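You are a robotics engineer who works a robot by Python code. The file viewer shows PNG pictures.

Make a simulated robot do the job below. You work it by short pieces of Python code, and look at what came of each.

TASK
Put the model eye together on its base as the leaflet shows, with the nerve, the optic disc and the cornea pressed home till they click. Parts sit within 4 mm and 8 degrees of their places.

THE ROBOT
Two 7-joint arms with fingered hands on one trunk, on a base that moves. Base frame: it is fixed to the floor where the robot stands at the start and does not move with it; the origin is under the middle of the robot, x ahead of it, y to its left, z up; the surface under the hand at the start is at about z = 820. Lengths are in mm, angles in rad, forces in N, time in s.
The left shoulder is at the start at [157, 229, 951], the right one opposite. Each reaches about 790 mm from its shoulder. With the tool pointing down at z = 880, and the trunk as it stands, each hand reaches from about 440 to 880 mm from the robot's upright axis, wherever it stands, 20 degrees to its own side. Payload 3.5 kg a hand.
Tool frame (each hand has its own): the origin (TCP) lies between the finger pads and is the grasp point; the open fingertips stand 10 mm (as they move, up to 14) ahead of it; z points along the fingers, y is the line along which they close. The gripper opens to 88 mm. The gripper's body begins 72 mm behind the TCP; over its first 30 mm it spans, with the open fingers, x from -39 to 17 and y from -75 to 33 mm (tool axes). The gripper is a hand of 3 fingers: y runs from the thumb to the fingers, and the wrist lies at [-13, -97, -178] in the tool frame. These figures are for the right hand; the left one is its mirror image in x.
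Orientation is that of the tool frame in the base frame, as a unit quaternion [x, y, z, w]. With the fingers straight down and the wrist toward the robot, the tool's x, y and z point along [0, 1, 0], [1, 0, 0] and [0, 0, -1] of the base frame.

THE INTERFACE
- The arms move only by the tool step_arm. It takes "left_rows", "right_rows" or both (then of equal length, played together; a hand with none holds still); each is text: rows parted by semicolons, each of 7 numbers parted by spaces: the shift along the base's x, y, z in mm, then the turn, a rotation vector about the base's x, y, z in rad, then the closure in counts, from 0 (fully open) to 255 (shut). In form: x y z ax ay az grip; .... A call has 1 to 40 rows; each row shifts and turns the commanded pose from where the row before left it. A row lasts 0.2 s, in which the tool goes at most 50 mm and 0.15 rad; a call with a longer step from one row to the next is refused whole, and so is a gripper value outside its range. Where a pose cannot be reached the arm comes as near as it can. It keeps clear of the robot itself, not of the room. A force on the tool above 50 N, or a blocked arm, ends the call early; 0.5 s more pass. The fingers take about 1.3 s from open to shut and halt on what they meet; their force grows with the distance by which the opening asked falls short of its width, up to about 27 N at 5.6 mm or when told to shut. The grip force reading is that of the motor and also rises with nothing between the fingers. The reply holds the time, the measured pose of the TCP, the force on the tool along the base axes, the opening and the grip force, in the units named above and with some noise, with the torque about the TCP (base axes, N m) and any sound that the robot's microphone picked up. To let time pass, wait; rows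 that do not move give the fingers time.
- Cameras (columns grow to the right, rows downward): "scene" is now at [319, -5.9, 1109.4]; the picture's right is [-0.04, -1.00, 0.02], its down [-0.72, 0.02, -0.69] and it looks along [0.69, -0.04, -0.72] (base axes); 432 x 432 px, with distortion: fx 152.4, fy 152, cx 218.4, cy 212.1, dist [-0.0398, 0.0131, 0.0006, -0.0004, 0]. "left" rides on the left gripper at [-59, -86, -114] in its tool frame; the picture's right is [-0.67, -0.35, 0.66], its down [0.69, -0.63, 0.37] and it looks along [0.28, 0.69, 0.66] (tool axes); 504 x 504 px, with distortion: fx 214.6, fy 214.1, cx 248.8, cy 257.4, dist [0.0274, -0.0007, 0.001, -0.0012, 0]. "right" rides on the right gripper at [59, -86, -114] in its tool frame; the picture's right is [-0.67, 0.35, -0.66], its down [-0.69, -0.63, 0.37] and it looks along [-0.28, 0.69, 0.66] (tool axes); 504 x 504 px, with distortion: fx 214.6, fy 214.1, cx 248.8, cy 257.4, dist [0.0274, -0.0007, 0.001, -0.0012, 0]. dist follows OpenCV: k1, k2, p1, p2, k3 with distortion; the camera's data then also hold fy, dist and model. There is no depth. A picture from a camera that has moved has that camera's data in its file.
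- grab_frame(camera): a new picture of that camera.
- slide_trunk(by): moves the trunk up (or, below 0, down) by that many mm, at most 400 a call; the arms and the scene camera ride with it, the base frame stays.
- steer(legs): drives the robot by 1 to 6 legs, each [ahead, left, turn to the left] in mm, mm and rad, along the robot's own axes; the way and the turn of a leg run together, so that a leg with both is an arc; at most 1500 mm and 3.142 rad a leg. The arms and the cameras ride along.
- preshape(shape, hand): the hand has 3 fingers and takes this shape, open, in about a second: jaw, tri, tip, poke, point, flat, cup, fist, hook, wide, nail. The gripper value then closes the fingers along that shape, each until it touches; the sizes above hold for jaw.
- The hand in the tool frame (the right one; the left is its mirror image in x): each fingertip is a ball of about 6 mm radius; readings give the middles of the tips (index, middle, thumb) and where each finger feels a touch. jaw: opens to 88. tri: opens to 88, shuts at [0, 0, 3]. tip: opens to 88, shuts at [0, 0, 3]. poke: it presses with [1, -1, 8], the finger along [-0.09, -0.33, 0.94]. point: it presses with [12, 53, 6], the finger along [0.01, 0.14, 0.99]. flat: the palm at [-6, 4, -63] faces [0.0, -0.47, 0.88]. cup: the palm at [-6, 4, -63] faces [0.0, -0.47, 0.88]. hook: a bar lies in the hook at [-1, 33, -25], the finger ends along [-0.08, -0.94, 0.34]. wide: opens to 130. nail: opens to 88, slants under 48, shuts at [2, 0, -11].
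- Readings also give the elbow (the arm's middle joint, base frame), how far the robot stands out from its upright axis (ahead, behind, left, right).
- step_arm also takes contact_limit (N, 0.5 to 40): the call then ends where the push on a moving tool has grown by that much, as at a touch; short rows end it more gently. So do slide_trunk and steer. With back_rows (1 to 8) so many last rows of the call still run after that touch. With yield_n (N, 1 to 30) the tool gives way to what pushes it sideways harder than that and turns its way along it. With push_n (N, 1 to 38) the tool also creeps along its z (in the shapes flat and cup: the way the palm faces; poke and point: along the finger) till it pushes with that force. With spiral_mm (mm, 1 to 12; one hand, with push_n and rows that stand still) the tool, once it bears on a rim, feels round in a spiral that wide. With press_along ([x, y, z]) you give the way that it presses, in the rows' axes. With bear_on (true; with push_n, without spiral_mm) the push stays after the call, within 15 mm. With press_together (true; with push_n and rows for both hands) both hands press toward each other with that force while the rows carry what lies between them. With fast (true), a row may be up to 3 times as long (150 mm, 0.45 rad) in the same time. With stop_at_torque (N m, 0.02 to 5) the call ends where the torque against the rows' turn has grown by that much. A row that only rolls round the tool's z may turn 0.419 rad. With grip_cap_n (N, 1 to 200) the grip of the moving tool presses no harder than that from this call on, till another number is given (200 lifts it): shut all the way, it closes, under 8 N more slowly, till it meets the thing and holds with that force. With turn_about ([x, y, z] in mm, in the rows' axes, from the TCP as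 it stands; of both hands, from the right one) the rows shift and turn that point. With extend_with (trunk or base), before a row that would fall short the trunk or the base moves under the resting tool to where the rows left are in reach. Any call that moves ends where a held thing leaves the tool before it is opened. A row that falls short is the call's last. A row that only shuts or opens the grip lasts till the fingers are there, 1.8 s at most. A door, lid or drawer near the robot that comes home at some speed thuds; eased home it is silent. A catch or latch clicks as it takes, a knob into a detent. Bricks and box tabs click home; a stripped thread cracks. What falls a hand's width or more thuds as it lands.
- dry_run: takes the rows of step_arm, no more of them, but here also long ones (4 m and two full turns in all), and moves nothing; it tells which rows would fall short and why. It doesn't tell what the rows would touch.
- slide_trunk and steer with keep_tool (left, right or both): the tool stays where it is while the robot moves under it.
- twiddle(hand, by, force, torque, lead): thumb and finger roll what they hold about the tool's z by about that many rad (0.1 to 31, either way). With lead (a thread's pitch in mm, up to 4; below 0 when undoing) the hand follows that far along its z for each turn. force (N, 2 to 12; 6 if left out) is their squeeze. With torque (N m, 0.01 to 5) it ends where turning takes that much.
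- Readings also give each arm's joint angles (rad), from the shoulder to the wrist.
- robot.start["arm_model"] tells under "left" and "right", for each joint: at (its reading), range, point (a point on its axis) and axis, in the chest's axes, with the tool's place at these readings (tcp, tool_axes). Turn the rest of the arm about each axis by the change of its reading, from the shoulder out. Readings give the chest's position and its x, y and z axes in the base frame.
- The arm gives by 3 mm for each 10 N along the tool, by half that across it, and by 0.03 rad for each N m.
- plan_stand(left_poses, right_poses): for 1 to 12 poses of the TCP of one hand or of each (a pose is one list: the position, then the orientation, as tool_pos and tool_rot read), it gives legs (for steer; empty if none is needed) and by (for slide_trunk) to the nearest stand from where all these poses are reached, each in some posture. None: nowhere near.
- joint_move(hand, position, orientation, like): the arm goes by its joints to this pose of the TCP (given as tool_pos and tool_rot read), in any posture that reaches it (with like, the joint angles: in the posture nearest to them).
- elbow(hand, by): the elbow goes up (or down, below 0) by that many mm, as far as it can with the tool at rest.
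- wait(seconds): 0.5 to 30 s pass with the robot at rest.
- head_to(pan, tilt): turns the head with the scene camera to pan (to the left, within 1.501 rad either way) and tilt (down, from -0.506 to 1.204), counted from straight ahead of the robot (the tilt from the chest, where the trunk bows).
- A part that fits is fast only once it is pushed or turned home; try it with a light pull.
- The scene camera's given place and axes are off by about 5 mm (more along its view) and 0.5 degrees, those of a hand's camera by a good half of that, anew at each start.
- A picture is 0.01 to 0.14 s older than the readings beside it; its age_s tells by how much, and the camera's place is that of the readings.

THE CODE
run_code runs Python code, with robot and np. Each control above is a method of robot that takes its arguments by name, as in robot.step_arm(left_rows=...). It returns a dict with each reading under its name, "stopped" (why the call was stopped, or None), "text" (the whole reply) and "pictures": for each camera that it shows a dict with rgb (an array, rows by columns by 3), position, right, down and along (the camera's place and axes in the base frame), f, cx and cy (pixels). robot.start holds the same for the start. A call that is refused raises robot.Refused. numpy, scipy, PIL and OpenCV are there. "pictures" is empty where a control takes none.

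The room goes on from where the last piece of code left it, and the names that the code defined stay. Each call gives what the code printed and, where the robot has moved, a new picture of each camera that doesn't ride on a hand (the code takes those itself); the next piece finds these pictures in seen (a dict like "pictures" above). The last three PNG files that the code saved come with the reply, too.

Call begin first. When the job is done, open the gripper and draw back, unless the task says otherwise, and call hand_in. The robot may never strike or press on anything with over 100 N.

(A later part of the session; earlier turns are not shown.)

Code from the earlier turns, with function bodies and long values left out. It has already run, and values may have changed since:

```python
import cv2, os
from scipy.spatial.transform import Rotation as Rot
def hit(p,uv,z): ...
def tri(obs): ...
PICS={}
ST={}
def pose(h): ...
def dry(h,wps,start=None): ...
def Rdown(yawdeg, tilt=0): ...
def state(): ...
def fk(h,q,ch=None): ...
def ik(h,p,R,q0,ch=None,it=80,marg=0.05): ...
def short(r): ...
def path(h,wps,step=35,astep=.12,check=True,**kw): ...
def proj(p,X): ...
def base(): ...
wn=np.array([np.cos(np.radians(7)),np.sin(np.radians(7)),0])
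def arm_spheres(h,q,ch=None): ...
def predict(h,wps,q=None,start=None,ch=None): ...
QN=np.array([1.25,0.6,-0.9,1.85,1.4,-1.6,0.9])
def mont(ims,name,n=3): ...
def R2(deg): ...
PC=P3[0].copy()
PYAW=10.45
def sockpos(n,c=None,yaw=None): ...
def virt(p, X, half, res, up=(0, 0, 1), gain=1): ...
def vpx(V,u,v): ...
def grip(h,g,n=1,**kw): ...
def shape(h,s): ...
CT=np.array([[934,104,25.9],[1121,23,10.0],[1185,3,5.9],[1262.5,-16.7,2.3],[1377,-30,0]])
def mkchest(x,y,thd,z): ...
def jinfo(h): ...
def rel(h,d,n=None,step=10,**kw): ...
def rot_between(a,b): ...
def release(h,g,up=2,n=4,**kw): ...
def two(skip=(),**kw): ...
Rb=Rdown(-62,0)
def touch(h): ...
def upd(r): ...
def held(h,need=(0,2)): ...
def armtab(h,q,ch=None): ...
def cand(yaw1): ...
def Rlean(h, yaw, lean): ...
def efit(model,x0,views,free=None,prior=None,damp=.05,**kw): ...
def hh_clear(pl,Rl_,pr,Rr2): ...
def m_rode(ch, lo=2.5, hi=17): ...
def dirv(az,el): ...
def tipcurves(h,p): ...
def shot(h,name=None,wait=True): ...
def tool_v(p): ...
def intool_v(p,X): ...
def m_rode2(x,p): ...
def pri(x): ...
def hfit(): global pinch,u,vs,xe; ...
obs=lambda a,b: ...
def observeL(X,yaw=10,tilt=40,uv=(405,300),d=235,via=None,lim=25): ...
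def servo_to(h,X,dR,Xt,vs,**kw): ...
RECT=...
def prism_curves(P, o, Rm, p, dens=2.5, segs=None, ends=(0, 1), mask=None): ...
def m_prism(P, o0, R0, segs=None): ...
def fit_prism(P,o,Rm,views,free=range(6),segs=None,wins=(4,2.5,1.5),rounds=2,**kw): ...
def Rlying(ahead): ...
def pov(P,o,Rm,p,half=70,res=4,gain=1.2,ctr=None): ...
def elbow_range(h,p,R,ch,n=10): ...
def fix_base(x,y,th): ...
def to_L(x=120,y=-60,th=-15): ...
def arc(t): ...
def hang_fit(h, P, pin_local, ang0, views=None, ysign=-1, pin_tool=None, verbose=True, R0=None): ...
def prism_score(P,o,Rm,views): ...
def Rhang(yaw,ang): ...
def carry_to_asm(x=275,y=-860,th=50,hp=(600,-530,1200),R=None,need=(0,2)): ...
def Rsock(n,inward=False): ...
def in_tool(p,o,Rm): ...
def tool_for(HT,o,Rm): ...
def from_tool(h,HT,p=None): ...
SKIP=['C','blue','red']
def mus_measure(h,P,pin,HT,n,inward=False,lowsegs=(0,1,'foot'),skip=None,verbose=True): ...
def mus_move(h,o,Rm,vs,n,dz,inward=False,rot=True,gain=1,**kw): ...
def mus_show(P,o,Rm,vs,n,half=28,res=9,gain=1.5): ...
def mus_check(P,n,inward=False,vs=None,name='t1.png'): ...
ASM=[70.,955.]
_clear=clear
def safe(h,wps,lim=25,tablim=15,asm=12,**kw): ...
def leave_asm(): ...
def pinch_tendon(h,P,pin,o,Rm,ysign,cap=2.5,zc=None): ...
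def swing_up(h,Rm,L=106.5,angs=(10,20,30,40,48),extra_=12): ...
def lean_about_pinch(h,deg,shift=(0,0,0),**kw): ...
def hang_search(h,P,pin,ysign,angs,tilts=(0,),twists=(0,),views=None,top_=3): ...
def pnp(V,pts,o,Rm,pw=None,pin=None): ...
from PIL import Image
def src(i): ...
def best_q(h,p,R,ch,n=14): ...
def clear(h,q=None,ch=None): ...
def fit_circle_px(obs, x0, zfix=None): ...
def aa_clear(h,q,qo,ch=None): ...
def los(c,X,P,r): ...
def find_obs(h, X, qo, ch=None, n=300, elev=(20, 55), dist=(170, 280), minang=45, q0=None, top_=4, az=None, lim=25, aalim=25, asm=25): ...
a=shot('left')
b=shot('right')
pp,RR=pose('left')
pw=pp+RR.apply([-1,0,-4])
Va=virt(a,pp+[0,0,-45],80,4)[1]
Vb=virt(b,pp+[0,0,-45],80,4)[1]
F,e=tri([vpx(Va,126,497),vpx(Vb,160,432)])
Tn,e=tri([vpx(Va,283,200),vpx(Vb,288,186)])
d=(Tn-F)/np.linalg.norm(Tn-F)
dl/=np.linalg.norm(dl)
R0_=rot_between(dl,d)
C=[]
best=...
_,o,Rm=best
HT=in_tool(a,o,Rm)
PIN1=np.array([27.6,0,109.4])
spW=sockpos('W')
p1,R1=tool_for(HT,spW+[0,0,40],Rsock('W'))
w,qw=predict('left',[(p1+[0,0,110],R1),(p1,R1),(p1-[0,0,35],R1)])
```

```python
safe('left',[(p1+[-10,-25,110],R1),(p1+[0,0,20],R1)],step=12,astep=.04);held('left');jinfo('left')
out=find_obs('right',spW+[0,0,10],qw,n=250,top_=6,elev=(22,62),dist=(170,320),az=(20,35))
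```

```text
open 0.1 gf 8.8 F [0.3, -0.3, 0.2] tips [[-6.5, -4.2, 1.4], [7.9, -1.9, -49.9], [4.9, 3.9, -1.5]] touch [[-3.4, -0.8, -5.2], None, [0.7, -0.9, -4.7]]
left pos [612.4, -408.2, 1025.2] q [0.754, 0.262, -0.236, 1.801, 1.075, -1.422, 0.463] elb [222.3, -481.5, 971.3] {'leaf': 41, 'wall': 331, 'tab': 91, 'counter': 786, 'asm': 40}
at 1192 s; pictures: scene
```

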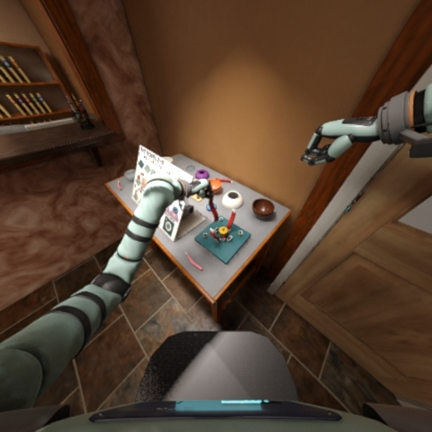

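```python
out=find_obs('right',spW+[0,0,5],qw,n=150,top_=3,elev=(38,55),dist=(190,300),az=(-46,5))
_,po,RO,qo,_=out[0]
safe('right',[([760,-560,1130],RO),(po,RO)]);jinfo('right');held('left')
o,Rm,vs,HT2=mus_measure('left',RECT,PIN1,HT,'W')
mont([pov(RECT,o,Rm,p,half=85,res=4,ctr=o+[0,0,25]) for p in vs],'t1.png',2)
```

```text
137 [ 779. -434.  937.] {'yaw': 111, 'tilt': 15, 'lean': -18, 'uv': array([ 63., 120.]), 'd': 222, 'el': 39, 'az': -49, 'ang': 70, 'aa': 72, 'leaf': 171, 'wall': 109, 'tab': 126, 'counter': 858, 'asm': 57}
136 [ 778. -451.  938.] {'yaw': 119, 'tilt': 1, 'lean': -23, 'uv': array([149., 113.]), 'd': 240, 'el': 41, 'az': -50, 'ang': 68, 'aa': 65, 'leaf': 165, 'wall': 119, 'tab': 128, 'counter': 875, 'asm': 41}
136 [ 742. -446.  945.] {'yaw': 95, 'tilt': 26, 'lean': 21, 'uv': array([ 88., 283.]), 'd': 246, 'el': 40, 'az': -50, 'ang': 68, 'aa': 61, 'leaf': 164, 'wall': 71, 'tab': 124, 'counter': 862, 'asm': 44}
right pos [779.3, -434.5, 935.6] q [1.049, 0.757, -0.867, 1.356, 1.449, -0.745, -0.276] elb [760.6, -868.2, 1082.7] {'leaf': 172, 'wall': 111, 'tab': 130, 'counter': 859, 'asm': 57}
   open 0.1 gf 9.3 F [0.1, -0.4, 0.0] tips [[-6.5, -4.2, 1.4], [7.9, -1.9, -49.9], [4.9, 3.9, -1.5]] touch [[-2.9, -1.3, -4.7], None, [1.0, -1.2, -4.8]]
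foot (r,t,z) [ 1.14  0.7  57.48] whole-fit diff [-0.1 -0.   0.1] rot about (r,t,z) [-0.7 -0.5 -2.3]
at 1197 s; pictures: scene, t1.png
```

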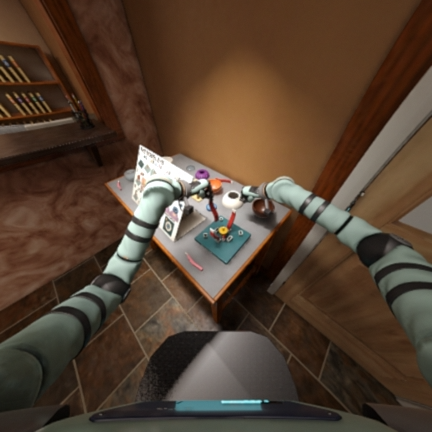

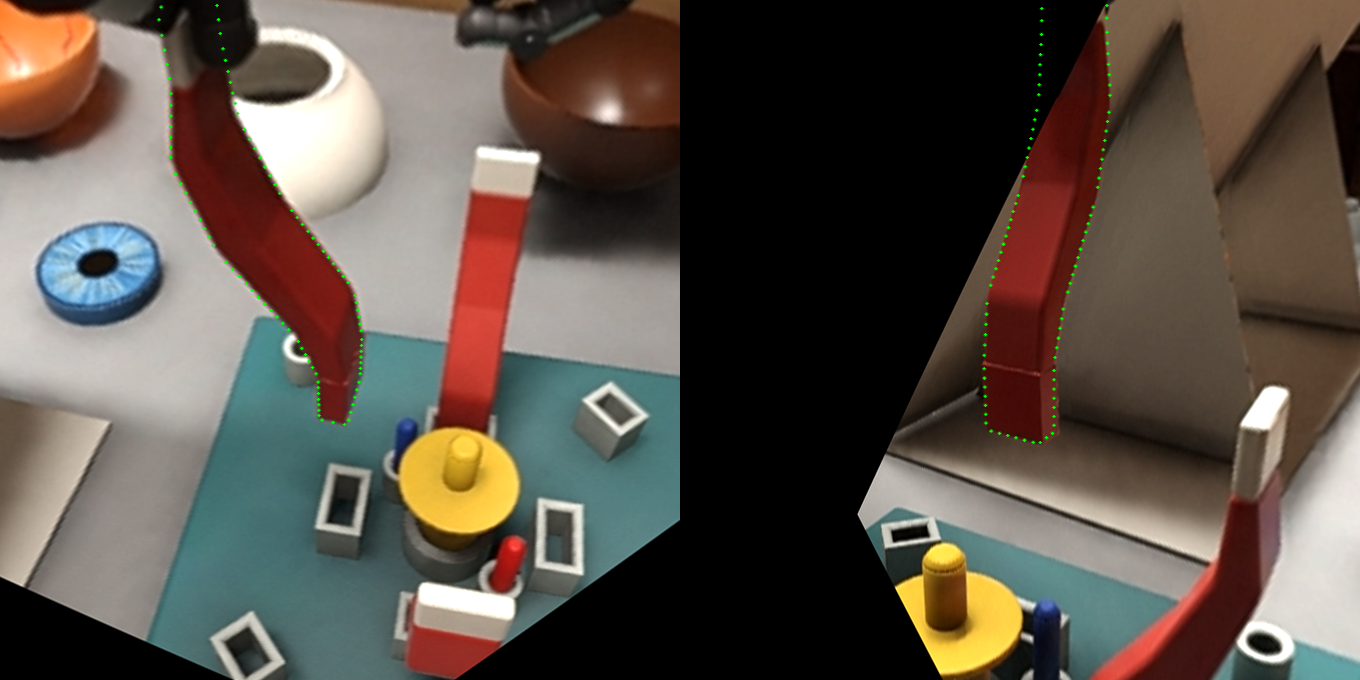

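```python
HT=HT2
mus_move('left',o,Rm,vs,'W',14,contact_limit=2.5)
o,Rm,vs,HT=mus_measure('left',RECT,PIN1,HT,'W');touch('left')
mus_move('left',o,Rm,vs,'W',5,contact_limit=2.5)
o,Rm,vs,HT=mus_measure('left',RECT,PIN1,HT,'W');mus_show(RECT,o,Rm,vs,'W');touch('left');jinfo('left')
```

```text
foot (r,t,z) [13.02  2.57 11.28] whole-fit diff [-0.1  0.   0.3] rot about (r,t,z) [-0.1 -4.7  0.2]
   open 0.1 gf 8.8 F [-0.8, 0.6, -0.4] tips [[-2.7, -6.4, 0.3], [7.9, -1.9, -49.9], [8.0, 2.0, -1.0]] touch [[0.9, -1.7, -1.8], None, [5.0, -2.1, -3.0]]
foot (r,t,z) [-1.49 -5.15  3.05] whole-fit diff [0.1 0.1 0.3] rot about (r,t,z) [-3.1  0.8  0.7]
   open 0.1 gf 9.2 F [-1.1, 0.0, 0.4] tips [[-2.7, -6.4, 0.3], [7.9, -2.8, -41.2], [8.3, 1.7, -0.3]] touch [[0.9, -2.2, -1.5], None, [5.2, -1.4, -2.0]]
left pos [615.8, -410.1, 972.7] q [0.663, 0.225, -0.253, 1.735, 1.021, -1.288, 0.414] elb [210.9, -503.4, 952.1] {'leaf': 34, 'wall': 326, 'tab': 72, 'counter': 781, 'asm': -8}
at 1201 s; pictures: scene, t1.png
```

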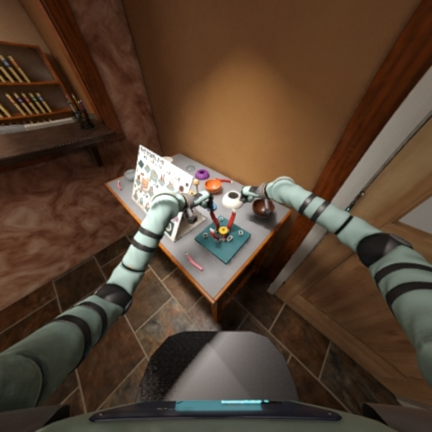

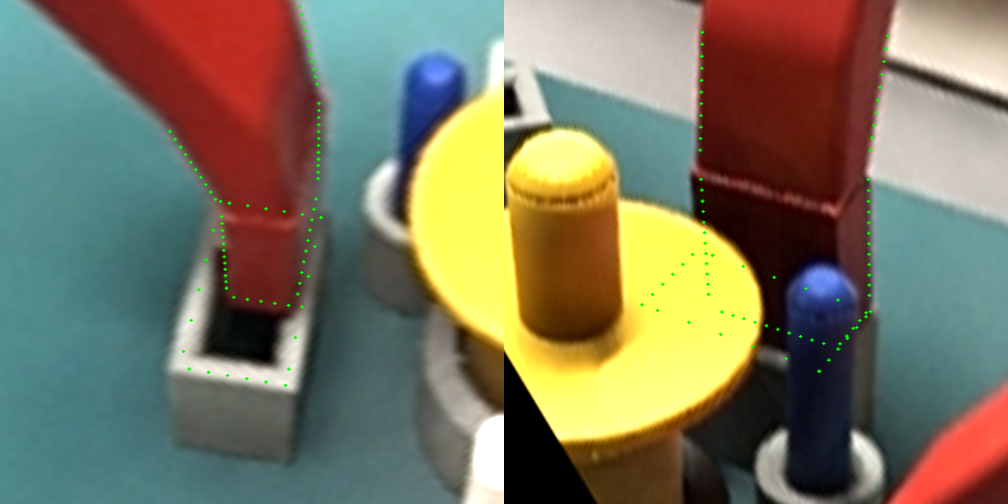

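```python
def mus_insert(h,P,pin,HT,n,o,Rm,vs,inward=False,tol=(.7,1.2),its=5,dz=4):
    for i in range(its):
        Rs=Rsock(n,inward);e=Rs.T@(o-sockpos(n));rv=np.degrees(Rot.from_matrix(Rs.T@Rm).as_rotvec())
        if abs(e[0])<tol[0] and abs(e[1])<tol[1] and np.abs(rv).max()<3.5: break
        mus_move(h,o,Rm,vs,n,dz,inward,rot=np.abs(rv).max()>2,gain=.85,step=2,contact_limit=2)
        o,Rm,vs,HT=mus_measure(h,P,pin,HT,n,inward);touch(h)
    else: print('not aligned');return o,Rm,vs,HT,False
    r=rel(h,[0,0,-e[2]-5],step=1,contact_limit=2)
    if not r['stopped']: r=rel(h,[0,0,-16],step=1.5,contact_limit=2.5)
    o,Rm,vs,HT=mus_measure(h,P,pin,HT,n,inward,lowsegs=(1,2),skip=(n,));touch(h)
    return o,Rm,vs,HT,True
o,Rm,vs,HT,ok=mus_insert('left',RECT,PIN1,HT,'W',o,Rm,vs)
mus_show(RECT,o,Rm,vs,'W',half=35,res=7)
```

```text
foot (r,t,z) [ 0.7  -1.15  3.66] whole-fit diff [-0.1  0.2  0.2] rot about (r,t,z) [ 0.4 -0.4  0.5]
   open 0.1 gf 9.0 F [0.0, 0.0, 0.3] tips [[-2.7, -6.4, 0.3], [7.9, -2.8, -41.2], [8.3, 1.7, -0.3]] touch [[0.6, -1.7, -0.6], None, [4.9, -0.8, -3.1]]
STOPPED: stopped in row 11 (left hand): the force on the tool changed by as much as was asked; the commanded pose now lies on the row's line, as far along as the tool got
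foot (r,t,z) [  0.56  -0.15 -16.59] whole-fit diff [-0.4 -0.  -0.6] rot about (r,t,z) [ 0.6 -0.2  1.8]
   open 0.1 gf 8.6 F [0.5, -0.3, 0.6] tips [[-2.8, -6.4, 0.3], [7.9, -2.8, -41.2], [8.3, 1.7, -0.3]] touch [[1.4, -1.9, -1.4], None, [4.9, -1.1, -1.8]]
at 1208 s; pictures: scene, t1.png
```

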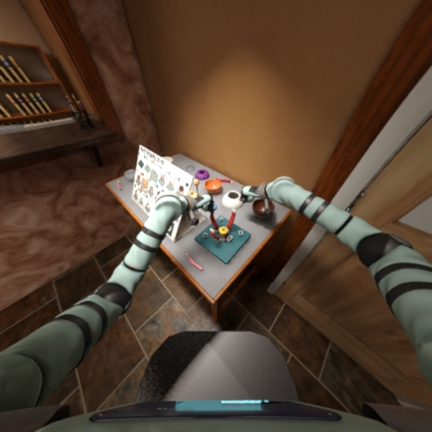

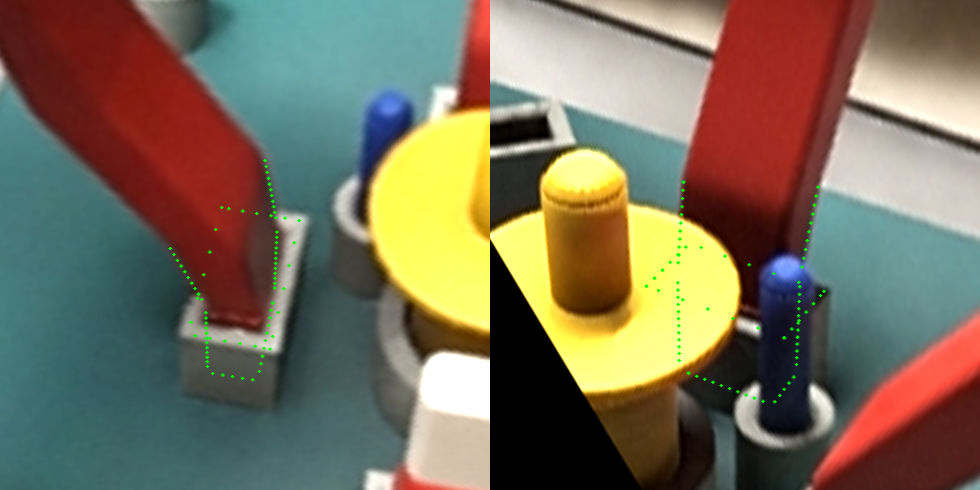

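```python
release('left',165,up=0,n=8);state();touch('left')
rel('left',[-12,0,45],step=6,contact_limit=3)
r=mus_check(RECT,'W')
```

```text
open 32.0 gf 0.0 F [-3.0, 8.4, 3.7] tips [[-0.1, 20.9, 3.1], [8.8, -2.8, -39.7], [-1.1, -24.5, 2.4]] touch [None, None, [-5.4, -25.2, 4.7]]
STOPPED: stopped in row 2 (left hand): the force on the tool changed by as much as was asked; the commanded pose now lies on the row's line, as far along as the tool got
W foot (r,t,z) [ -3.    3.7 -18.2] rot (r,t,z) [-0.3 -1.8  3.4] score 24.8
at 1213 s; pictures: scene, t1.png
```

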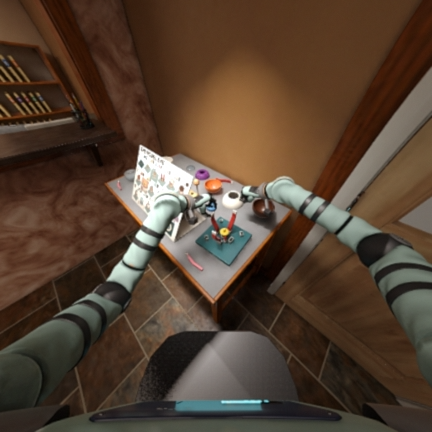

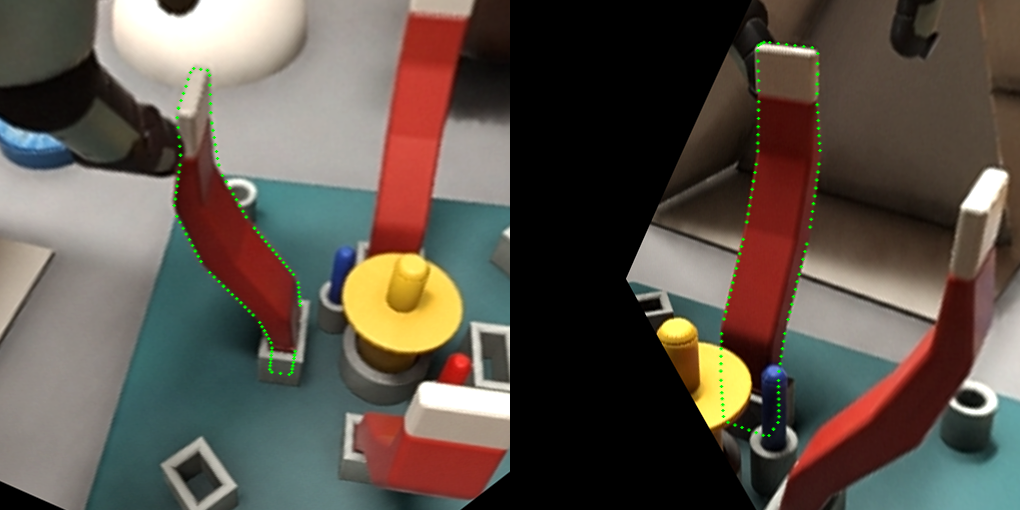

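```python
state();touch('left');print(pose('left')[0],PC,PYAW)
rel('left',[-3,12,3],step=3);state();touch('left')
rel('left',[-8,0,45],step=6,contact_limit=3);state();touch('left');jinfo('left')
vs=two(skip=tuple(SKIP)+('W','N','S'));print(PC,PYAW)
r=mus_check(RECT,'W',vs=vs)
```

```text
open 30.3 gf 0.0 F [-2.7, 3.2, 2.0] tips [[-0.1, 20.9, 3.1], [8.8, -2.8, -39.7], [-1.5, -21.5, 3.1]] touch [None, None, [-4.8, -22.7, 5.8]]
[ 614.8 -406.8  955.1] [ 623.587 -472.982  855.47 ] 10.388584595997814
   open 31.2 gf 0.0 F [0.4, -0.1, 0.3] tips [[-0.1, 20.9, 3.1], [8.8, -2.8, -39.7], [0.3, -21.9, 1.3]] touch None
   open 31.2 gf 0.0 F [0.1, -0.2, 0.4] tips [[-0.1, 20.9, 3.1], [8.8, -2.8, -39.7], [0.3, -21.9, 1.3]] touch None
left pos [606.0, -397.3, 1001.6] q [0.75, 0.298, -0.244, 1.745, 1.136, -1.424, 0.51] elb [214.8, -471.1, 971.0] {'leaf': 23, 'wall': 336, 'tab': 92, 'counter': 767, 'asm': 27}
plate [ 622.84 -475.46   11.28] n [3, 1] med res 0.21 bad [(0, 'E')]
[ 622.838 -475.465  855.47 ] 11.27620117348846
W foot (r,t,z) [  0.   1. -19.] rot (r,t,z) [-0.2  1.5  1.5] score 28.7
at 1219 s; pictures: scene, t1.png
```

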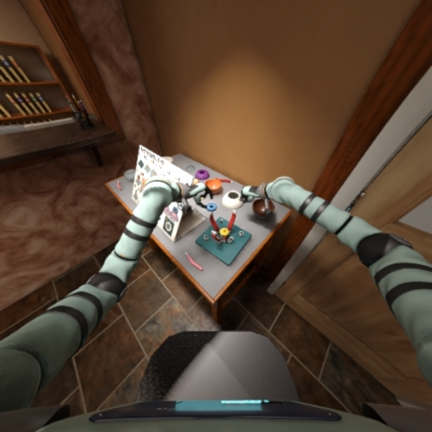

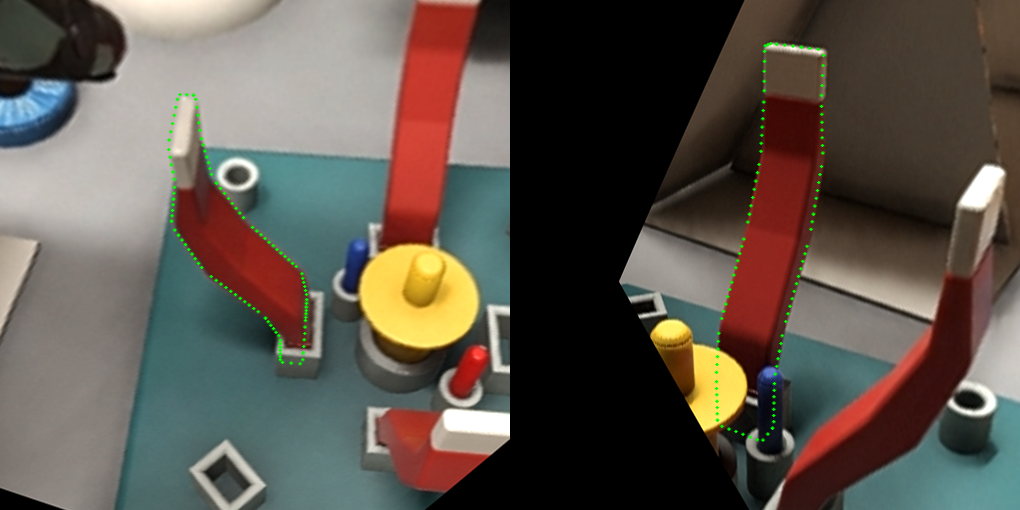

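```python
safe('left',[([590,-430,1090],Rdown(12,20))],lim=15)
safe('right',[(pose('right')[0]+[0,-10,80],pose('right')[1])])
leave_asm()
upd(robot.head_to(pan=-.2,tilt=1.1));s2=shot('scene');b=shot('right');a=shot('left')
Image.fromarray(np.hstack([cv2.resize(s2['rgb'],(756,756)),cv2.resize(b['rgb'],(756,756))])).save('t1.png');print(s2['position'],b['position'],base())
```

```text
[ 351.3 -786.1 1367.5] [ 643.393 -771.011 1322.146] (array([ 277. , -858.1]), 0.882)
at 1232 s; pictures: scene, t1.png
```

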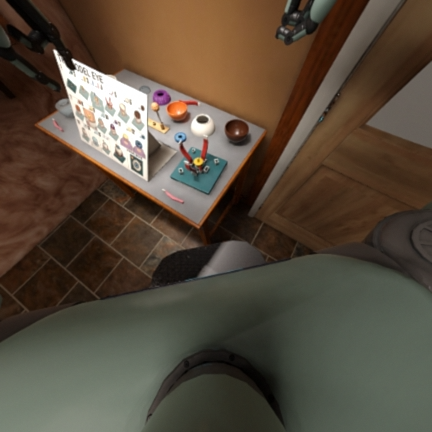

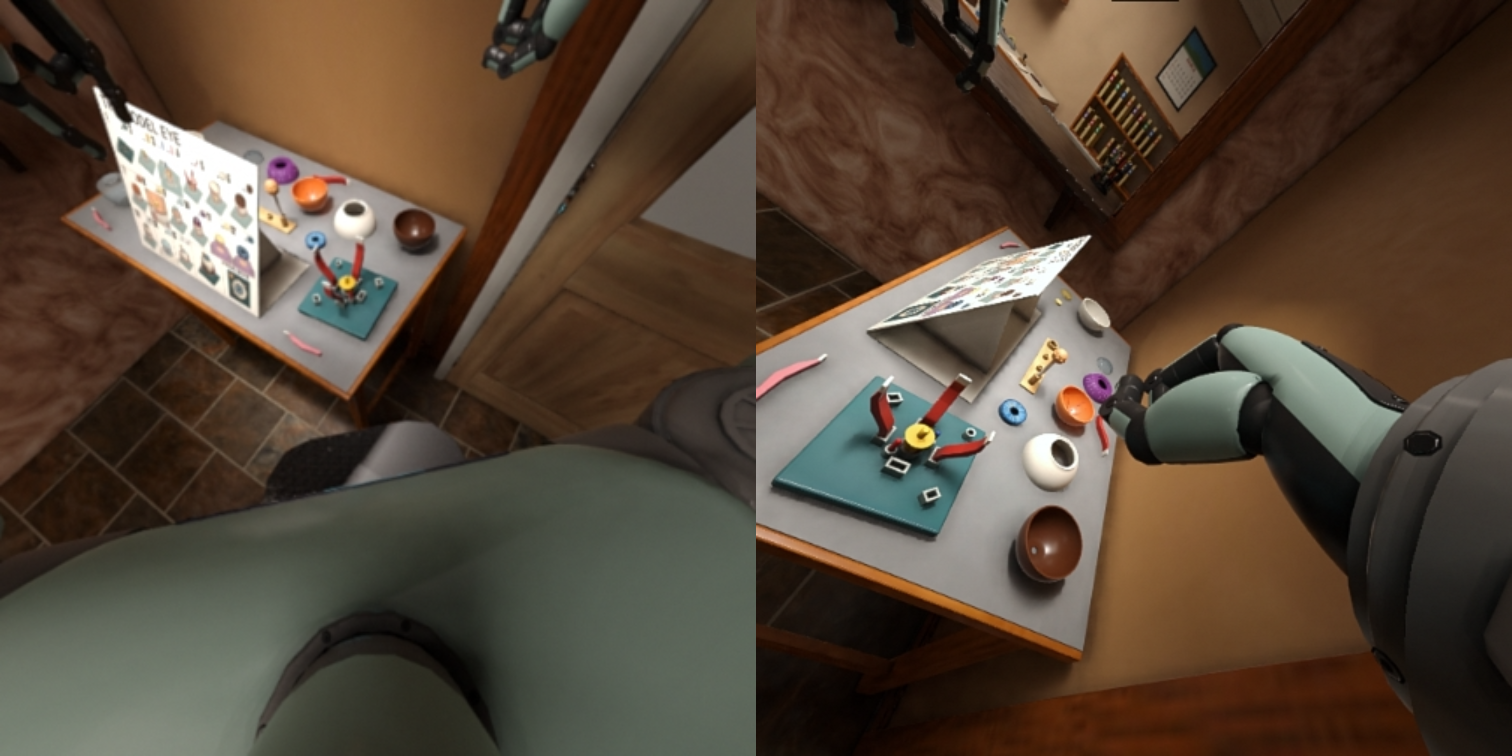

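```python
Rb=Rdown(175,-12);safe('right',[([690,-740,1200],Rb)]);jinfo('right');b=shot('right');PICS['bs1']=b
Image.fromarray(cv2.resize(b['rgb'],(1008,1008))).save('t1.png');print(b['position'])
```

```text
Traceback (most recent call last):
  File "code174", line 1, in <module>
    Rb=Rdown(175,-12);safe('right',[([690,-740,1200],Rb)]);jinfo('right');b=shot('right');PICS['bs1']=b
                      ~~~~^^^^^^^^^^^^^^^^^^^^^^^^^^^^^^^^
  File "code131", line 10, in safe
    r=path(h,wps,**kw); c=clear(h)
  File "code7", line 19, in path
    if s: raise RuntimeError('dry: '+str(s))
          ^^^^^^^^^^^^^^^^^^^^^^^^^^^^^^^^^^
RuntimeError: dry: {'right hand would fall short': 'row 5, 6, 7 (row 5: joint 5 at its end (1 is at the shoulder); short by 6.0 mm and 0.105 rad; another posture of the arm reaches the last pose; with extend_with the robot looks for a place from which the rows are in reach)'}
at 1232 s; pictures: scene
```

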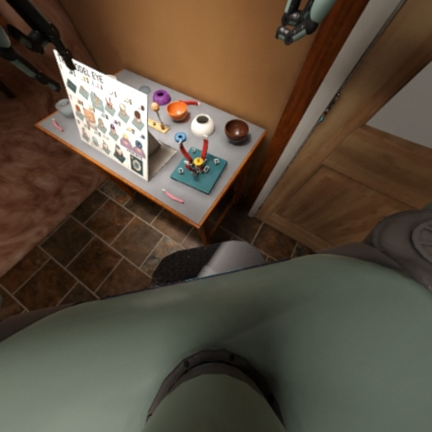

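```python
for p_,R_ in [([720,-720,1100],Rdown(175,0)),([720,-720,1100],Rdown(160,0)),([740,-700,1080],Rdown(170,10)),([720,-720,1100],Rdown(150,0))]:
    w,q=predict('right',[(p_,R_)]);s=short(dry('right',[(np.array(p_,float),R_)]));print(w,q.round(2),s)
    if not s and w['wall']>25: break
safe('right',[(p_,R_)]);jinfo('right');b=shot('right');PICS['bs1']=b
Image.fromarray(cv2.resize(b['rgb'],(1008,1008))).save('t1.png');print(b['position'])
```

```text
{'leaf': 317, 'wall': 75, 'tab': 273, 'counter': 1067, 'asm': 208, 'err': 0.188} [ 1.05  1.43 -0.69  1.81  2.85 -1.88 -0.76] {'right hand would fall short': 'row 5, 6 (row 5: joint 5 at its end (1 is at the shoulder); short by 8.0 mm and 0.087 rad; another posture of the arm reaches the last pose; with extend_with the robot looks for a place from which the rows are in reach)'}
{'leaf': 317, 'wall': 85, 'tab': 292, 'counter': 1068, 'asm': 205, 'err': 0.001} [ 1.    1.34 -0.52  1.84  2.85 -1.97 -0.44] {}
right pos [720.4, -720.7, 1100.2] q [1.019, 1.382, -0.565, 1.871, 2.852, -1.916, -0.482] elb [791.5, -1024.0, 1198.0] {'leaf': 366, 'wall': 87, 'tab': 295, 'counter': 1140, 'asm': 209}
[ 783.638 -808.282 1217.151]
at 1235 s; pictures: scene, t1.png
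```

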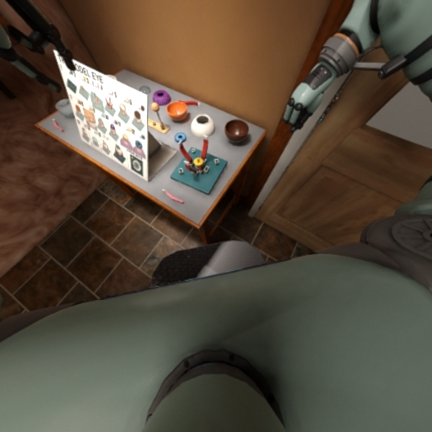

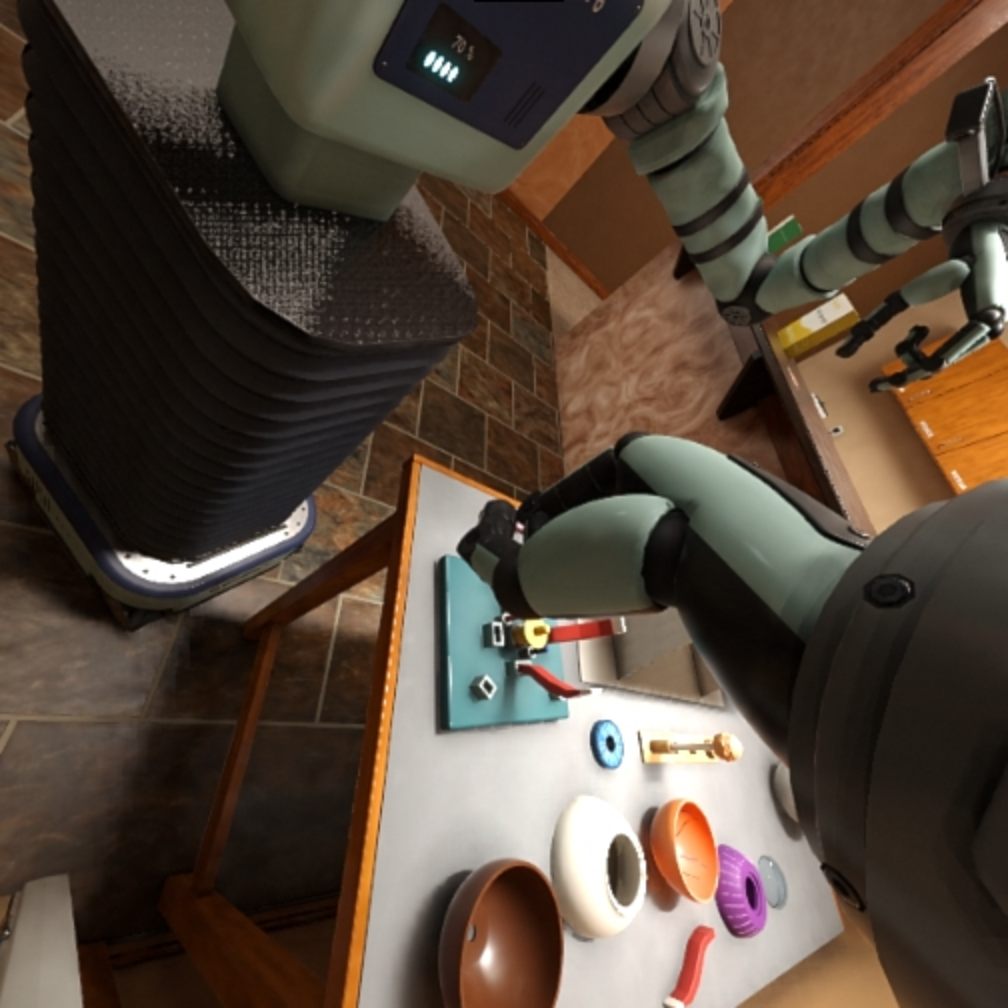

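```python
xy,th=base()
def rb_(X): return (R2(-np.degrees(th))@(X[:2]-xy)).round()
for nm,uv,zs in [('wheel FR',(130,628),(0,)),('base FL',(315,535),(150,220)),('base FR',(135,603),(150,220)),('base BR',(12,440),(150,220)),('col FL',(475,325),(850,950)),('col FR',(320,338),(850,950)),('leg F',(243,630),(0,)),('leg B',(162,890),(0,)),('frame',(68,875),(0,)),('frame2',(25,885),(0,))]:
    print(nm,[(hit(b,np.array(uv)/2,z).round(),rb_(hit(b,np.array(uv)/2,z))) for z in zs])
T={'M4':([912,-125,831],Rdown(51)),'orange':([810,-165,860],Rdown(75)),'purple':([840,5,870],Rdown(75,10))}
for st in [(450,-900,70),(500,-900,70),(550,-890,75),(550,-890,90),(500,-880,55),(600,-880,80)]:
  for z in (1050,1120):
    ch=mkchest(*st,z);print(st,z,[best_q('right',np.array(p,float),R,ch,10) for p,R in T.values()])
```

```text
wheel FR [(array([ 544., -812.,    0.]), array([ 205., -177.]))]
base FL [(array([ 256., -570.,  150.]), array([209., 200.])), (array([ 291., -585.,  220.]), array([219., 163.]))]
base FR [(array([ 529., -826.,  150.]), array([ 185., -174.])), (array([ 546., -824.,  220.]), array([ 197., -186.]))]
base BR [(array([  310., -1115.,   150.]), array([-177., -189.])), (array([  341., -1095.,   220.]), array([-142., -200.]))]
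col FL [(array([ 156., -616.,  850.]), array([110., 247.])), (array([ 327., -668.,  950.]), array([178.,  82.]))]
col FR [(array([ 384., -796.,  850.]), array([116., -43.])), (array([ 493., -799.,  950.]), array([ 183., -129.]))]
leg F [(array([ 490., -609.,    0.]), array([327.,  -6.]))]
leg B [(array([ 967., -549.,    0.]), array([ 677., -336.]))]
frame [(array([ 943., -699.,   -0.]), array([ 546., -413.]))]
frame2 [(array([ 954., -748.,    0.]), array([ 516., -453.]))]
(450, -900, 70) 1050 [None, None, None]
(450, -900, 70) 1120 [None, None, None]
(500, -900, 70) 1050 [None, None, None]
(500, -900, 70) 1120 [None, None, None]
(550, -890, 75) 1050 [None, (0.53, 69), None]
(550, -890, 75) 1120 [None, None, None]
(550, -890, 90) 1050 [(0.59, 4), (0.83, 55), None]
(550, -890, 90) 1120 [None, (0.86, 18), None]
(500, -880, 55) 1050 [None, None, None]
(500, -880, 55) 1120 [None, None, None]
(600, -880, 80) 1050 [None, (0.87, -17), None]
(600, -880, 80) 1120 [None, (0.35, 50), None]
at 1235 s; pictures: none, as the robot has not moved
```

```python
print(CT, ST['chest position'], fk('right',ST['right_joint angles'])[2][:2])
def reach(h,p,R,ch,seeds=None):
    out=[]
    for q0 in seeds or [QN,[.5,1.4,-.6,1.5,2.2,-.9,-.5],[1.4,.6,-.8,1.0,1.3,-1.2,.3],[1.4,.3,-.2,.8,.5,-1.4,.3],[1.6,.9,-1.2,.8,1.8,-1.2,.6]]:
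        q,e,pts=ik(h,np.array(p,float),R,q0,ch,it=40,marg=.12)
        if e<3e-3 and q[5]<.2 and q[3]>.35:
            c=clear(h,q,ch);out.append((min(c['leaf'],c['wall']),round(float(q[3]),2)))
    return max(out) if out else None
T={'M4':([912,-125,831],Rdown(51)),'M4t':([912,-125,831],Rdown(51,12)),'orange':([800,-205,860],Rdown(75)),'purple':([835,-20,860],Rdown(80,15))}
for x,th_ in [(480,80),(540,80),(540,97),(600,97),(660,97),(620,110),(680,115)]:
  y=-649+(x-438)*.132-(250 if th_==97 else 275)
  for z in (1000,1060):
    ch=mkchest(x,y,th_,z);print((x,round(y),th_),z,[reach('right',p,R,ch) for p,R in T.values()])
```

```text
[[ 934.   104.    25.9]
 [1121.    23.    10. ]
 [1185.     3.     5.9]
 [1262.5  -16.7    2.3]
 [1377.   -30.     0. ]] [277.3, -857.0, 1189.2] [[ 432.997 -938.161 1185.765]
 [ 494.141 -965.273 1193.266]]
(480, -918, 80) 1000 [None, None, (106, 1.11), None]
(480, -918, 80) 1060 [None, None, (107, 0.88), None]
(540, -911, 80) 1000 [None, (5, 0.47), (80, 1.18), None]
(540, -911, 80) 1060 [None, None, (77, 0.98), None]
(540, -886, 97) 1000 [(4, 1.14), (5, 1.33), (107, 1.71), (85, 0.73)]
(540, -886, 97) 1060 [(4, 0.9), (5, 1.11), (102, 1.58), None]
(600, -878, 97) 1000 [(4, 1.24), (5, 1.41), (84, 1.75), (56, 0.87)]
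(600, -878, 97) 1060 [(4, 1.02), (5, 1.21), (74, 1.62), (57, 0.45)]
(660, -870, 97) 1000 [(4, 1.3), (5, 1.45), (25, 1.75), (11, 0.92)]
(660, -870, 97) 1060 [(3, 1.1), (3, 1.25), (21, 1.62), (17, 0.56)]
(620, -900, 110) 1000 [(4, 1.36), (5, 1.52), (95, 1.86), (66, 1.05)]
(620, -900, 110) 1060 [(4, 1.18), (5, 1.35), (86, 1.74), (65, 0.8)]
(680, -892, 115) 1000 [(4, 1.51), (5, 1.65), (63, 1.94), (41, 1.21)]
(680, -892, 115) 1060 [(4, 1.35), (5, 1.49), (49, 1.83), (24, 1.01)]
at 1235 s; pictures: none, as the robot has not moved
```

```python
shape('right','jaw');grip('right',165)
safe('right',[([760,-560,1100],Rdown(100,5)),([790,-400,1050],Rdown(85,10))]);jinfo('right')
def sim_drive(h,stands,q=None,tool=None):
    q=np.array(ST[h+'_joint angles'] if q is None else q);p,R=tool or pose(h);xy,t=base();s0=np.r_[xy,np.degrees(t),ST['chest position'][2]]
    for s1 in stands:
        s1=np.array(s1,float);w={};em=0
        for k in np.linspace(0,1,7)[1:]:
            ch=mkchest(*(s0+(s1-s0)*k));q,e,pts=ik(h,p,R,q,ch,it=20,marg=.01);em=max(em,e)
            for n,v in clear(h,q,ch).items(): w[n]=min(w.get(n,1e9),v)
        print(s1,w,'err',round(em,3),q.round(2),'elb',pts[3].round());s0=s1
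    return q,ch
q,ch=sim_drive('right',[(330,-935,50,1185),(400,-935,75,1185),(480,-935,100,1185),(480,-935,100,1040),(570,-890,100,1040)])
print(predict('right',[([880,-170,960],Rdown(60,5)),([912,-125,831],Rdown(51))],q=q,ch=ch))
```

```text
right pos [788.7, -398.0, 1049.3] q [1.354, 0.695, -0.862, 1.164, 1.541, -1.127, 0.379] elb [753.3, -810.3, 1156.2] {'leaf': 178, 'wall': 111, 'tab': 247, 'counter': 824, 'asm': 118}
[ 330. -935.   50. 1185.] {'leaf': 179, 'wall': 109, 'tab': 245, 'counter': 823, 'asm': 118} err 0.0 [ 1.53  0.37 -0.89  0.74  1.5  -1.06  0.28] elb [ 738. -805. 1173.]
[ 400. -935.   75. 1185.] {'leaf': 179, 'wall': 0, 'tab': 245, 'counter': 823, 'asm': 118} err 0.001 [ 1.2   1.1  -0.89  1.65  1.34 -1.23  1.03] elb [ 902. -787. 1169.]
[ 480. -935.  100. 1185.] {'leaf': 179, 'wall': -67, 'tab': 245, 'counter': 823, 'asm': 118} err 0.0 [ 0.85  1.78 -0.8   2.16  1.27 -1.14  1.54] elb [ 980. -736. 1255.]
[ 480. -935.  100. 1040.] {'leaf': 179, 'wall': -65, 'tab': 157, 'counter': 823, 'asm': 118} err 0.0 [ 1.14  2.21 -0.56  2.17  1.89 -1.2   1.28] elb [ 952. -762. 1190.]
[ 570. -890.  100. 1040.] {'leaf': 179, 'wall': -128, 'tab': 152, 'counter': 823, 'asm': 118} err 0.001 [ 0.64  2.11  0.19  2.34  1.97 -1.52  1.74] elb [1034. -677. 1190.]
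({'leaf': 131, 'wall': -111, 'tab': 37, 'counter': 669, 'asm': 126, 'err': 0.139}, array([-1.142,  2.556,  1.005,  1.13 ,  1.71 , -0.978,  1.647]))
at 1242 s; pictures: scene
```

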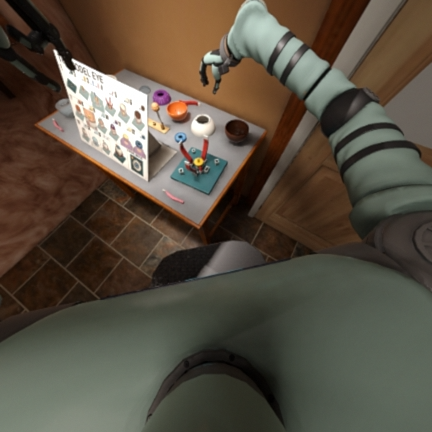

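```python
upd(robot.elbow(hand='right',by=-120));jinfo('right')
def sim(h,steps,q=None):
    # steps: ('b',x,y,th,z) keep tool | ('r',x,y,th) ride along | ('h',p,R)
    q=np.array(ST[h+'_joint angles'] if q is None else q);p,R=pose(h);xy,t=base();s0=np.r_[xy,np.degrees(t),ST['chest position'][2]]
    for s in steps:
        w={};em=0
        if s[0]=='h':
            w,q=predict(h,[(s[1],s[2])],q=q,start=(p,R),ch=mkchest(*s0));p,R=np.array(s[1],float),s[2];em=w.pop('err')
        else:
            s1=np.r_[s[1:],s0[3]][:4]
            for k in np.linspace(0,1,7)[1:]:
                ch=mkchest(*(s0+(s1-s0)*k))
                if s[0]=='b': q,e,pts=ik(h,p,R,q,ch,it=20,marg=.01);em=max(em,e)
                for n,v in clear(h,q,ch).items(): w[n]=min(w.get(n,1e9),v)
            s0=s1
            if s[0]=='r': p,Rm_,_,_=fk(h,q,ch);R=Rot.from_matrix(Rm_)
        print(s[0],s0.round(),p.round(),{k:w[k] for k in('leaf','wall','tab','asm')},'err',round(em,3),q.round(2),'elb',fk(h,q,mkchest(*s0))[2][3].round())
    return q
q=sim('right',[('b',277,-858,50.5,1060),('r',330,-935,55),('r',400,-935,65),('h',[800,-330,1040],Rdown(80,10)),('b',470,-925,80,1060),('h',[850,-230,1020],Rdown(70,10)),('b',560,-895,100,1040),('h',[880,-170,960],Rdown(60,5)),('h',[912,-125,831],Rdown(51))])
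```

```text
right pos [789.1, -399.2, 1048.7] q [1.161, 0.246, 0.0, 1.15, 1.075, -1.653, 0.22] elb [679.4, -756.3, 1073.1] {'leaf': 177, 'wall': 120, 'tab': 194, 'counter': 826, 'asm': 118}
b [ 277. -858.   50. 1060.] [ 789. -399. 1049.] {'leaf': 179, 'wall': 111, 'tab': 113, 'asm': 110} err 0.0 [ 1.49  0.32  0.08  1.32  1.3  -2.11  0.58] elb [ 719. -702.  991.]
r [ 330. -935.   55. 1060.] [ 805. -437. 1049.] {'leaf': 183, 'wall': 80, 'tab': 113, 'asm': 117} err 0 [ 1.49  0.32  0.08  1.32  1.3  -2.11  0.58] elb [ 758. -744.  991.]
r [ 400. -935.   65. 1060.] [ 781. -363. 1049.] {'leaf': 161, 'wall': 77, 'tab': 113, 'asm': 122} err 0 [ 1.49  0.32  0.08  1.32  1.3  -2.11  0.58] elb [ 788. -673.  991.]
h [ 400. -935.   65. 1060.] [ 800. -330. 1040.] {'leaf': 137, 'wall': 97, 'tab': 116, 'asm': 108} err 0.0 [ 1.53  0.3  -0.01  1.21  0.98 -1.96  0.76] elb [ 779. -666. 1002.]
b [ 470. -925.   80. 1060.] [ 800. -330. 1040.] {'leaf': 137, 'wall': 87, 'tab': 66, 'asm': 73} err 0.0 [ 1.32  0.34  0.19  1.69  1.14 -2.52  1.12] elb [ 797. -592.  945.]
h [ 470. -925.   80. 1060.] [ 850. -230. 1020.] {'leaf': 128, 'wall': 67, 'tab': 81, 'asm': 88} err 0.001 [ 1.48  0.49 -0.01  1.11  0.79 -1.87  0.9 ] elb [ 822. -581. 1004.]
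b [ 560. -895.  100. 1040.] [ 850. -230. 1020.] {'leaf': 142, 'wall': 52, 'tab': 36, 'asm': 54} err 0.0 [ 1.26  0.48  0.44  1.77  0.99 -2.72  1.25] elb [ 808. -467.  915.]
h [ 560. -895.  100. 1040.] [ 880. -170.  960.] {'leaf': 155, 'wall': 48, 'tab': 37, 'asm': 83} err 0.001 [ 1.21  0.66  0.24  1.43  0.84 -2.3   1.27] elb [ 857. -474.  924.]
h [ 560. -895.  100. 1040.] [ 912. -125.  831.] {'leaf': 192, 'wall': 4, 'tab': 24, 'asm': 103} err 0.001 [ 1.16  0.71  0.08  1.01  0.64 -1.8   1.25] elb [ 869. -481.  918.]
at 1243 s; pictures: scene
```

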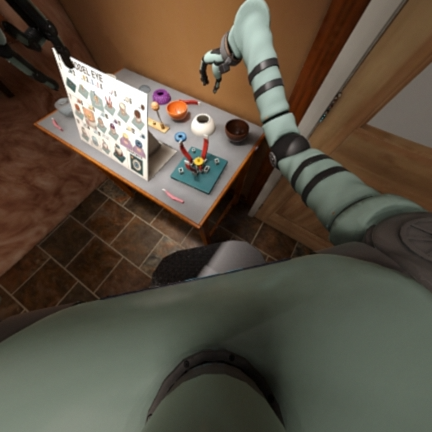

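```python
OBJ={'brown':(885,-480,56,874),'dome':(825,-320,62,875),'orange':(810,-165,51,868),'purple':(840,5,52,860),'gland':(691,-175,19,950),'white':(700,270,62,878),'vit':(469,264,45,888),'cornea':(832,137,33,842),'iris':(708,-280,29,832)}
OSK=set()
def clear(h,q=None,ch=None):
    c=_clear(h,q,ch);P,r=arm_spheres(h,ST[h+'_joint angles'] if q is None else q,ch)
    dr=np.maximum(np.hypot(P[:,0]-PC[0],P[:,1]-PC[1])-ASM[0],0);dz=np.maximum(P[:,2]-ASM[1],0);c['asm']=int((np.hypot(dr,dz)-r).min())
    dw=(np.array([946,31,0])-P)@wn-r
    dd=np.hypot(np.maximum(940-P[:,0],0),np.maximum(P[:,1]+660,0))-r;c['wall']=int(min(dw.min(),dd.min()))
    c['obj']=int(min([(np.hypot(np.maximum(np.hypot(P[:,0]-x,P[:,1]-y)-R_,0),np.maximum(P[:,2]-zt,0))-r).min() for n,(x,y,R_,zt) in OBJ.items() if n not in OSK]+[999]))
    return c
def safe(h,wps,lim=25,tablim=15,asm=12,obj=10,**kw):
    w,q=predict(h,wps)
    if min(w['leaf'],w['wall'],w['counter'])<lim or w['tab']<tablim or w['asm']<asm or w['obj']<obj: raise RuntimeError('clearance '+str(w))
    r=path(h,wps,**kw); c=clear(h)
    if min(c['leaf'],c['wall'],c['counter'])<lim or c['obj']<obj: print('NOTE clearance',c)
    return r
def elb_q(h,q,dz,ch=None):
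    q=np.array(q,float);p,Rm_,pts,axs=fk(h,q,ch);z1=pts[3][2]+dz;R=Rot.from_matrix(Rm_)
    for i in range(60):
        pp,_,pts,axs=fk(h,q,ch);J=np.r_[np.cross(axs,pp-pts).T/300,axs.T];nv=np.linalg.svd(J)[2][-1]
        g=(fk(h,q+nv*.01,ch)[2][3][2]-pts[3][2])/.01
        if abs(z1-pts[3][2])<2 or abs(g)<5: break
        q=ik(h,p,R,q+nv*np.clip((z1-pts[3][2])/g,-.08,.08),ch,it=5,marg=.02)[0]
    return q
def sim(h,steps,q=None):
    q=np.array(ST[h+'_joint angles'] if q is None else q);p,R=pose(h);xy,t=base();s0=np.r_[xy,np.degrees(t),ST['chest position'][2]]
    for s in steps:
        w={};em=0
        if s[0]=='h':
            w,q=predict(h,[(s[1],s[2])],q=q,start=(p,R),ch=mkchest(*s0));p,R=np.array(s[1],float),s[2];em=w.pop('err')
        elif s[0]=='e': q=elb_q(h,q,s[1],mkchest(*s0));w=clear(h,q,mkchest(*s0))
        else:
            s1=np.r_[s[1:],s0[3]][:4]
            for k in np.linspace(0,1,7)[1:]:
                ch=mkchest(*(s0+(s1-s0)*k))
                if s[0]=='b': q,e,pts=ik(h,p,R,q,ch,it=20,marg=.01);em=max(em,e)
                for n,v in clear(h,q,ch).items(): w[n]=min(w.get(n,1e9),v)
            s0=s1
            if s[0]=='r': p,Rm_,_,_=fk(h,q,ch);R=Rot.from_matrix(Rm_)
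        print(s[0],s0.round(),p.round(),{k:w[k] for k in('leaf','wall','tab','asm','obj')},'err',round(em,3),q.round(2),'elb',fk(h,q,mkchest(*s0))[2][3].round())
    return q
q=sim('right',[('e',25),('b',277,-858,50.5,1100),('r',330,-935,55),('r',400,-935,65),('h',[800,-330,1040],Rdown(80,10)),('b',470,-925,80,1100),('h',[850,-230,1020],Rdown(70,10)),('b',570,-890,105,1100),('h',[880,-170,960],Rdown(60,5)),('h',[912,-125,831],Rdown(51))])
```

```text
e [ 277. -858.   51. 1187.] [ 789. -399. 1049.] {'leaf': 181, 'wall': 122, 'tab': 219, 'asm': 120, 'obj': 167} err 0 [ 1.2   0.46 -0.35  1.15  1.29 -1.46  0.32] elb [ 721. -786. 1097.]
b [ 277. -858.   50. 1100.] [ 789. -399. 1049.] {'leaf': 179, 'wall': 105, 'tab': 164, 'asm': 118, 'obj': 164} err 0.0 [ 1.4   0.54 -0.31  1.27  1.43 -1.71  0.52] elb [ 750. -758. 1043.]
r [ 330. -935.   55. 1100.] [ 805. -437. 1049.] {'leaf': 183, 'wall': 68, 'tab': 164, 'asm': 119, 'obj': 158} err 0 [ 1.4   0.54 -0.31  1.27  1.43 -1.71  0.52] elb [ 794. -798. 1043.]
r [ 400. -935.   65. 1100.] [ 781. -363. 1049.] {'leaf': 161, 'wall': 46, 'tab': 164, 'asm': 128, 'obj': 159} err 0 [ 1.4   0.54 -0.31  1.27  1.43 -1.71  0.52] elb [ 833. -720. 1043.]
h [ 400. -935.   65. 1100.] [ 800. -330. 1040.] {'leaf': 137, 'wall': 55, 'tab': 169, 'asm': 131, 'obj': 147} err 0.0 [ 1.47  0.49 -0.39  1.16  1.15 -1.65  0.81] elb [ 816. -704. 1055.]
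b [ 470. -925.   80. 1100.] [ 800. -330. 1040.] {'leaf': 137, 'wall': -14, 'tab': 137, 'asm': 137, 'obj': 125} err 0.0 [ 1.21  0.74 -0.28  1.66  1.29 -2.02  1.23] elb [ 897. -651. 1016.]
h [ 470. -925.   80. 1100.] [ 850. -230. 1020.] {'leaf': 128, 'wall': 1, 'tab': 145, 'asm': 155, 'obj': 123} err 0.001 [ 1.42  0.62 -0.36  1.03  0.96 -1.62  0.98] elb [ 852. -611. 1056.]
b [ 570. -890.  105. 1100.] [ 850. -230. 1020.] {'leaf': 142, 'wall': -2, 'tab': 119, 'asm': 160, 'obj': 68} err 0.0 [ 0.83  1.03  0.03  1.82  1.32 -2.25  1.59] elb [ 958. -527.  997.]
h [ 570. -890.  105. 1100.] [ 880. -170.  960.] {'leaf': 155, 'wall': 9, 'tab': 113, 'asm': 164, 'obj': 60} err 0.0 [ 0.92  0.95 -0.07  1.45  1.06 -2.03  1.49] elb [ 930. -508.  993.]
h [ 570. -890.  105. 1100.] [ 912. -125.  831.] {'leaf': 192, 'wall': 4, 'tab': 24, 'asm': 136, 'obj': 4} err 0.001 [ 0.99  0.85 -0.22  0.92  0.8  -1.56  1.36] elb [ 895. -493.  983.]
at 1243 s; pictures: none, as the robot has not moved
```

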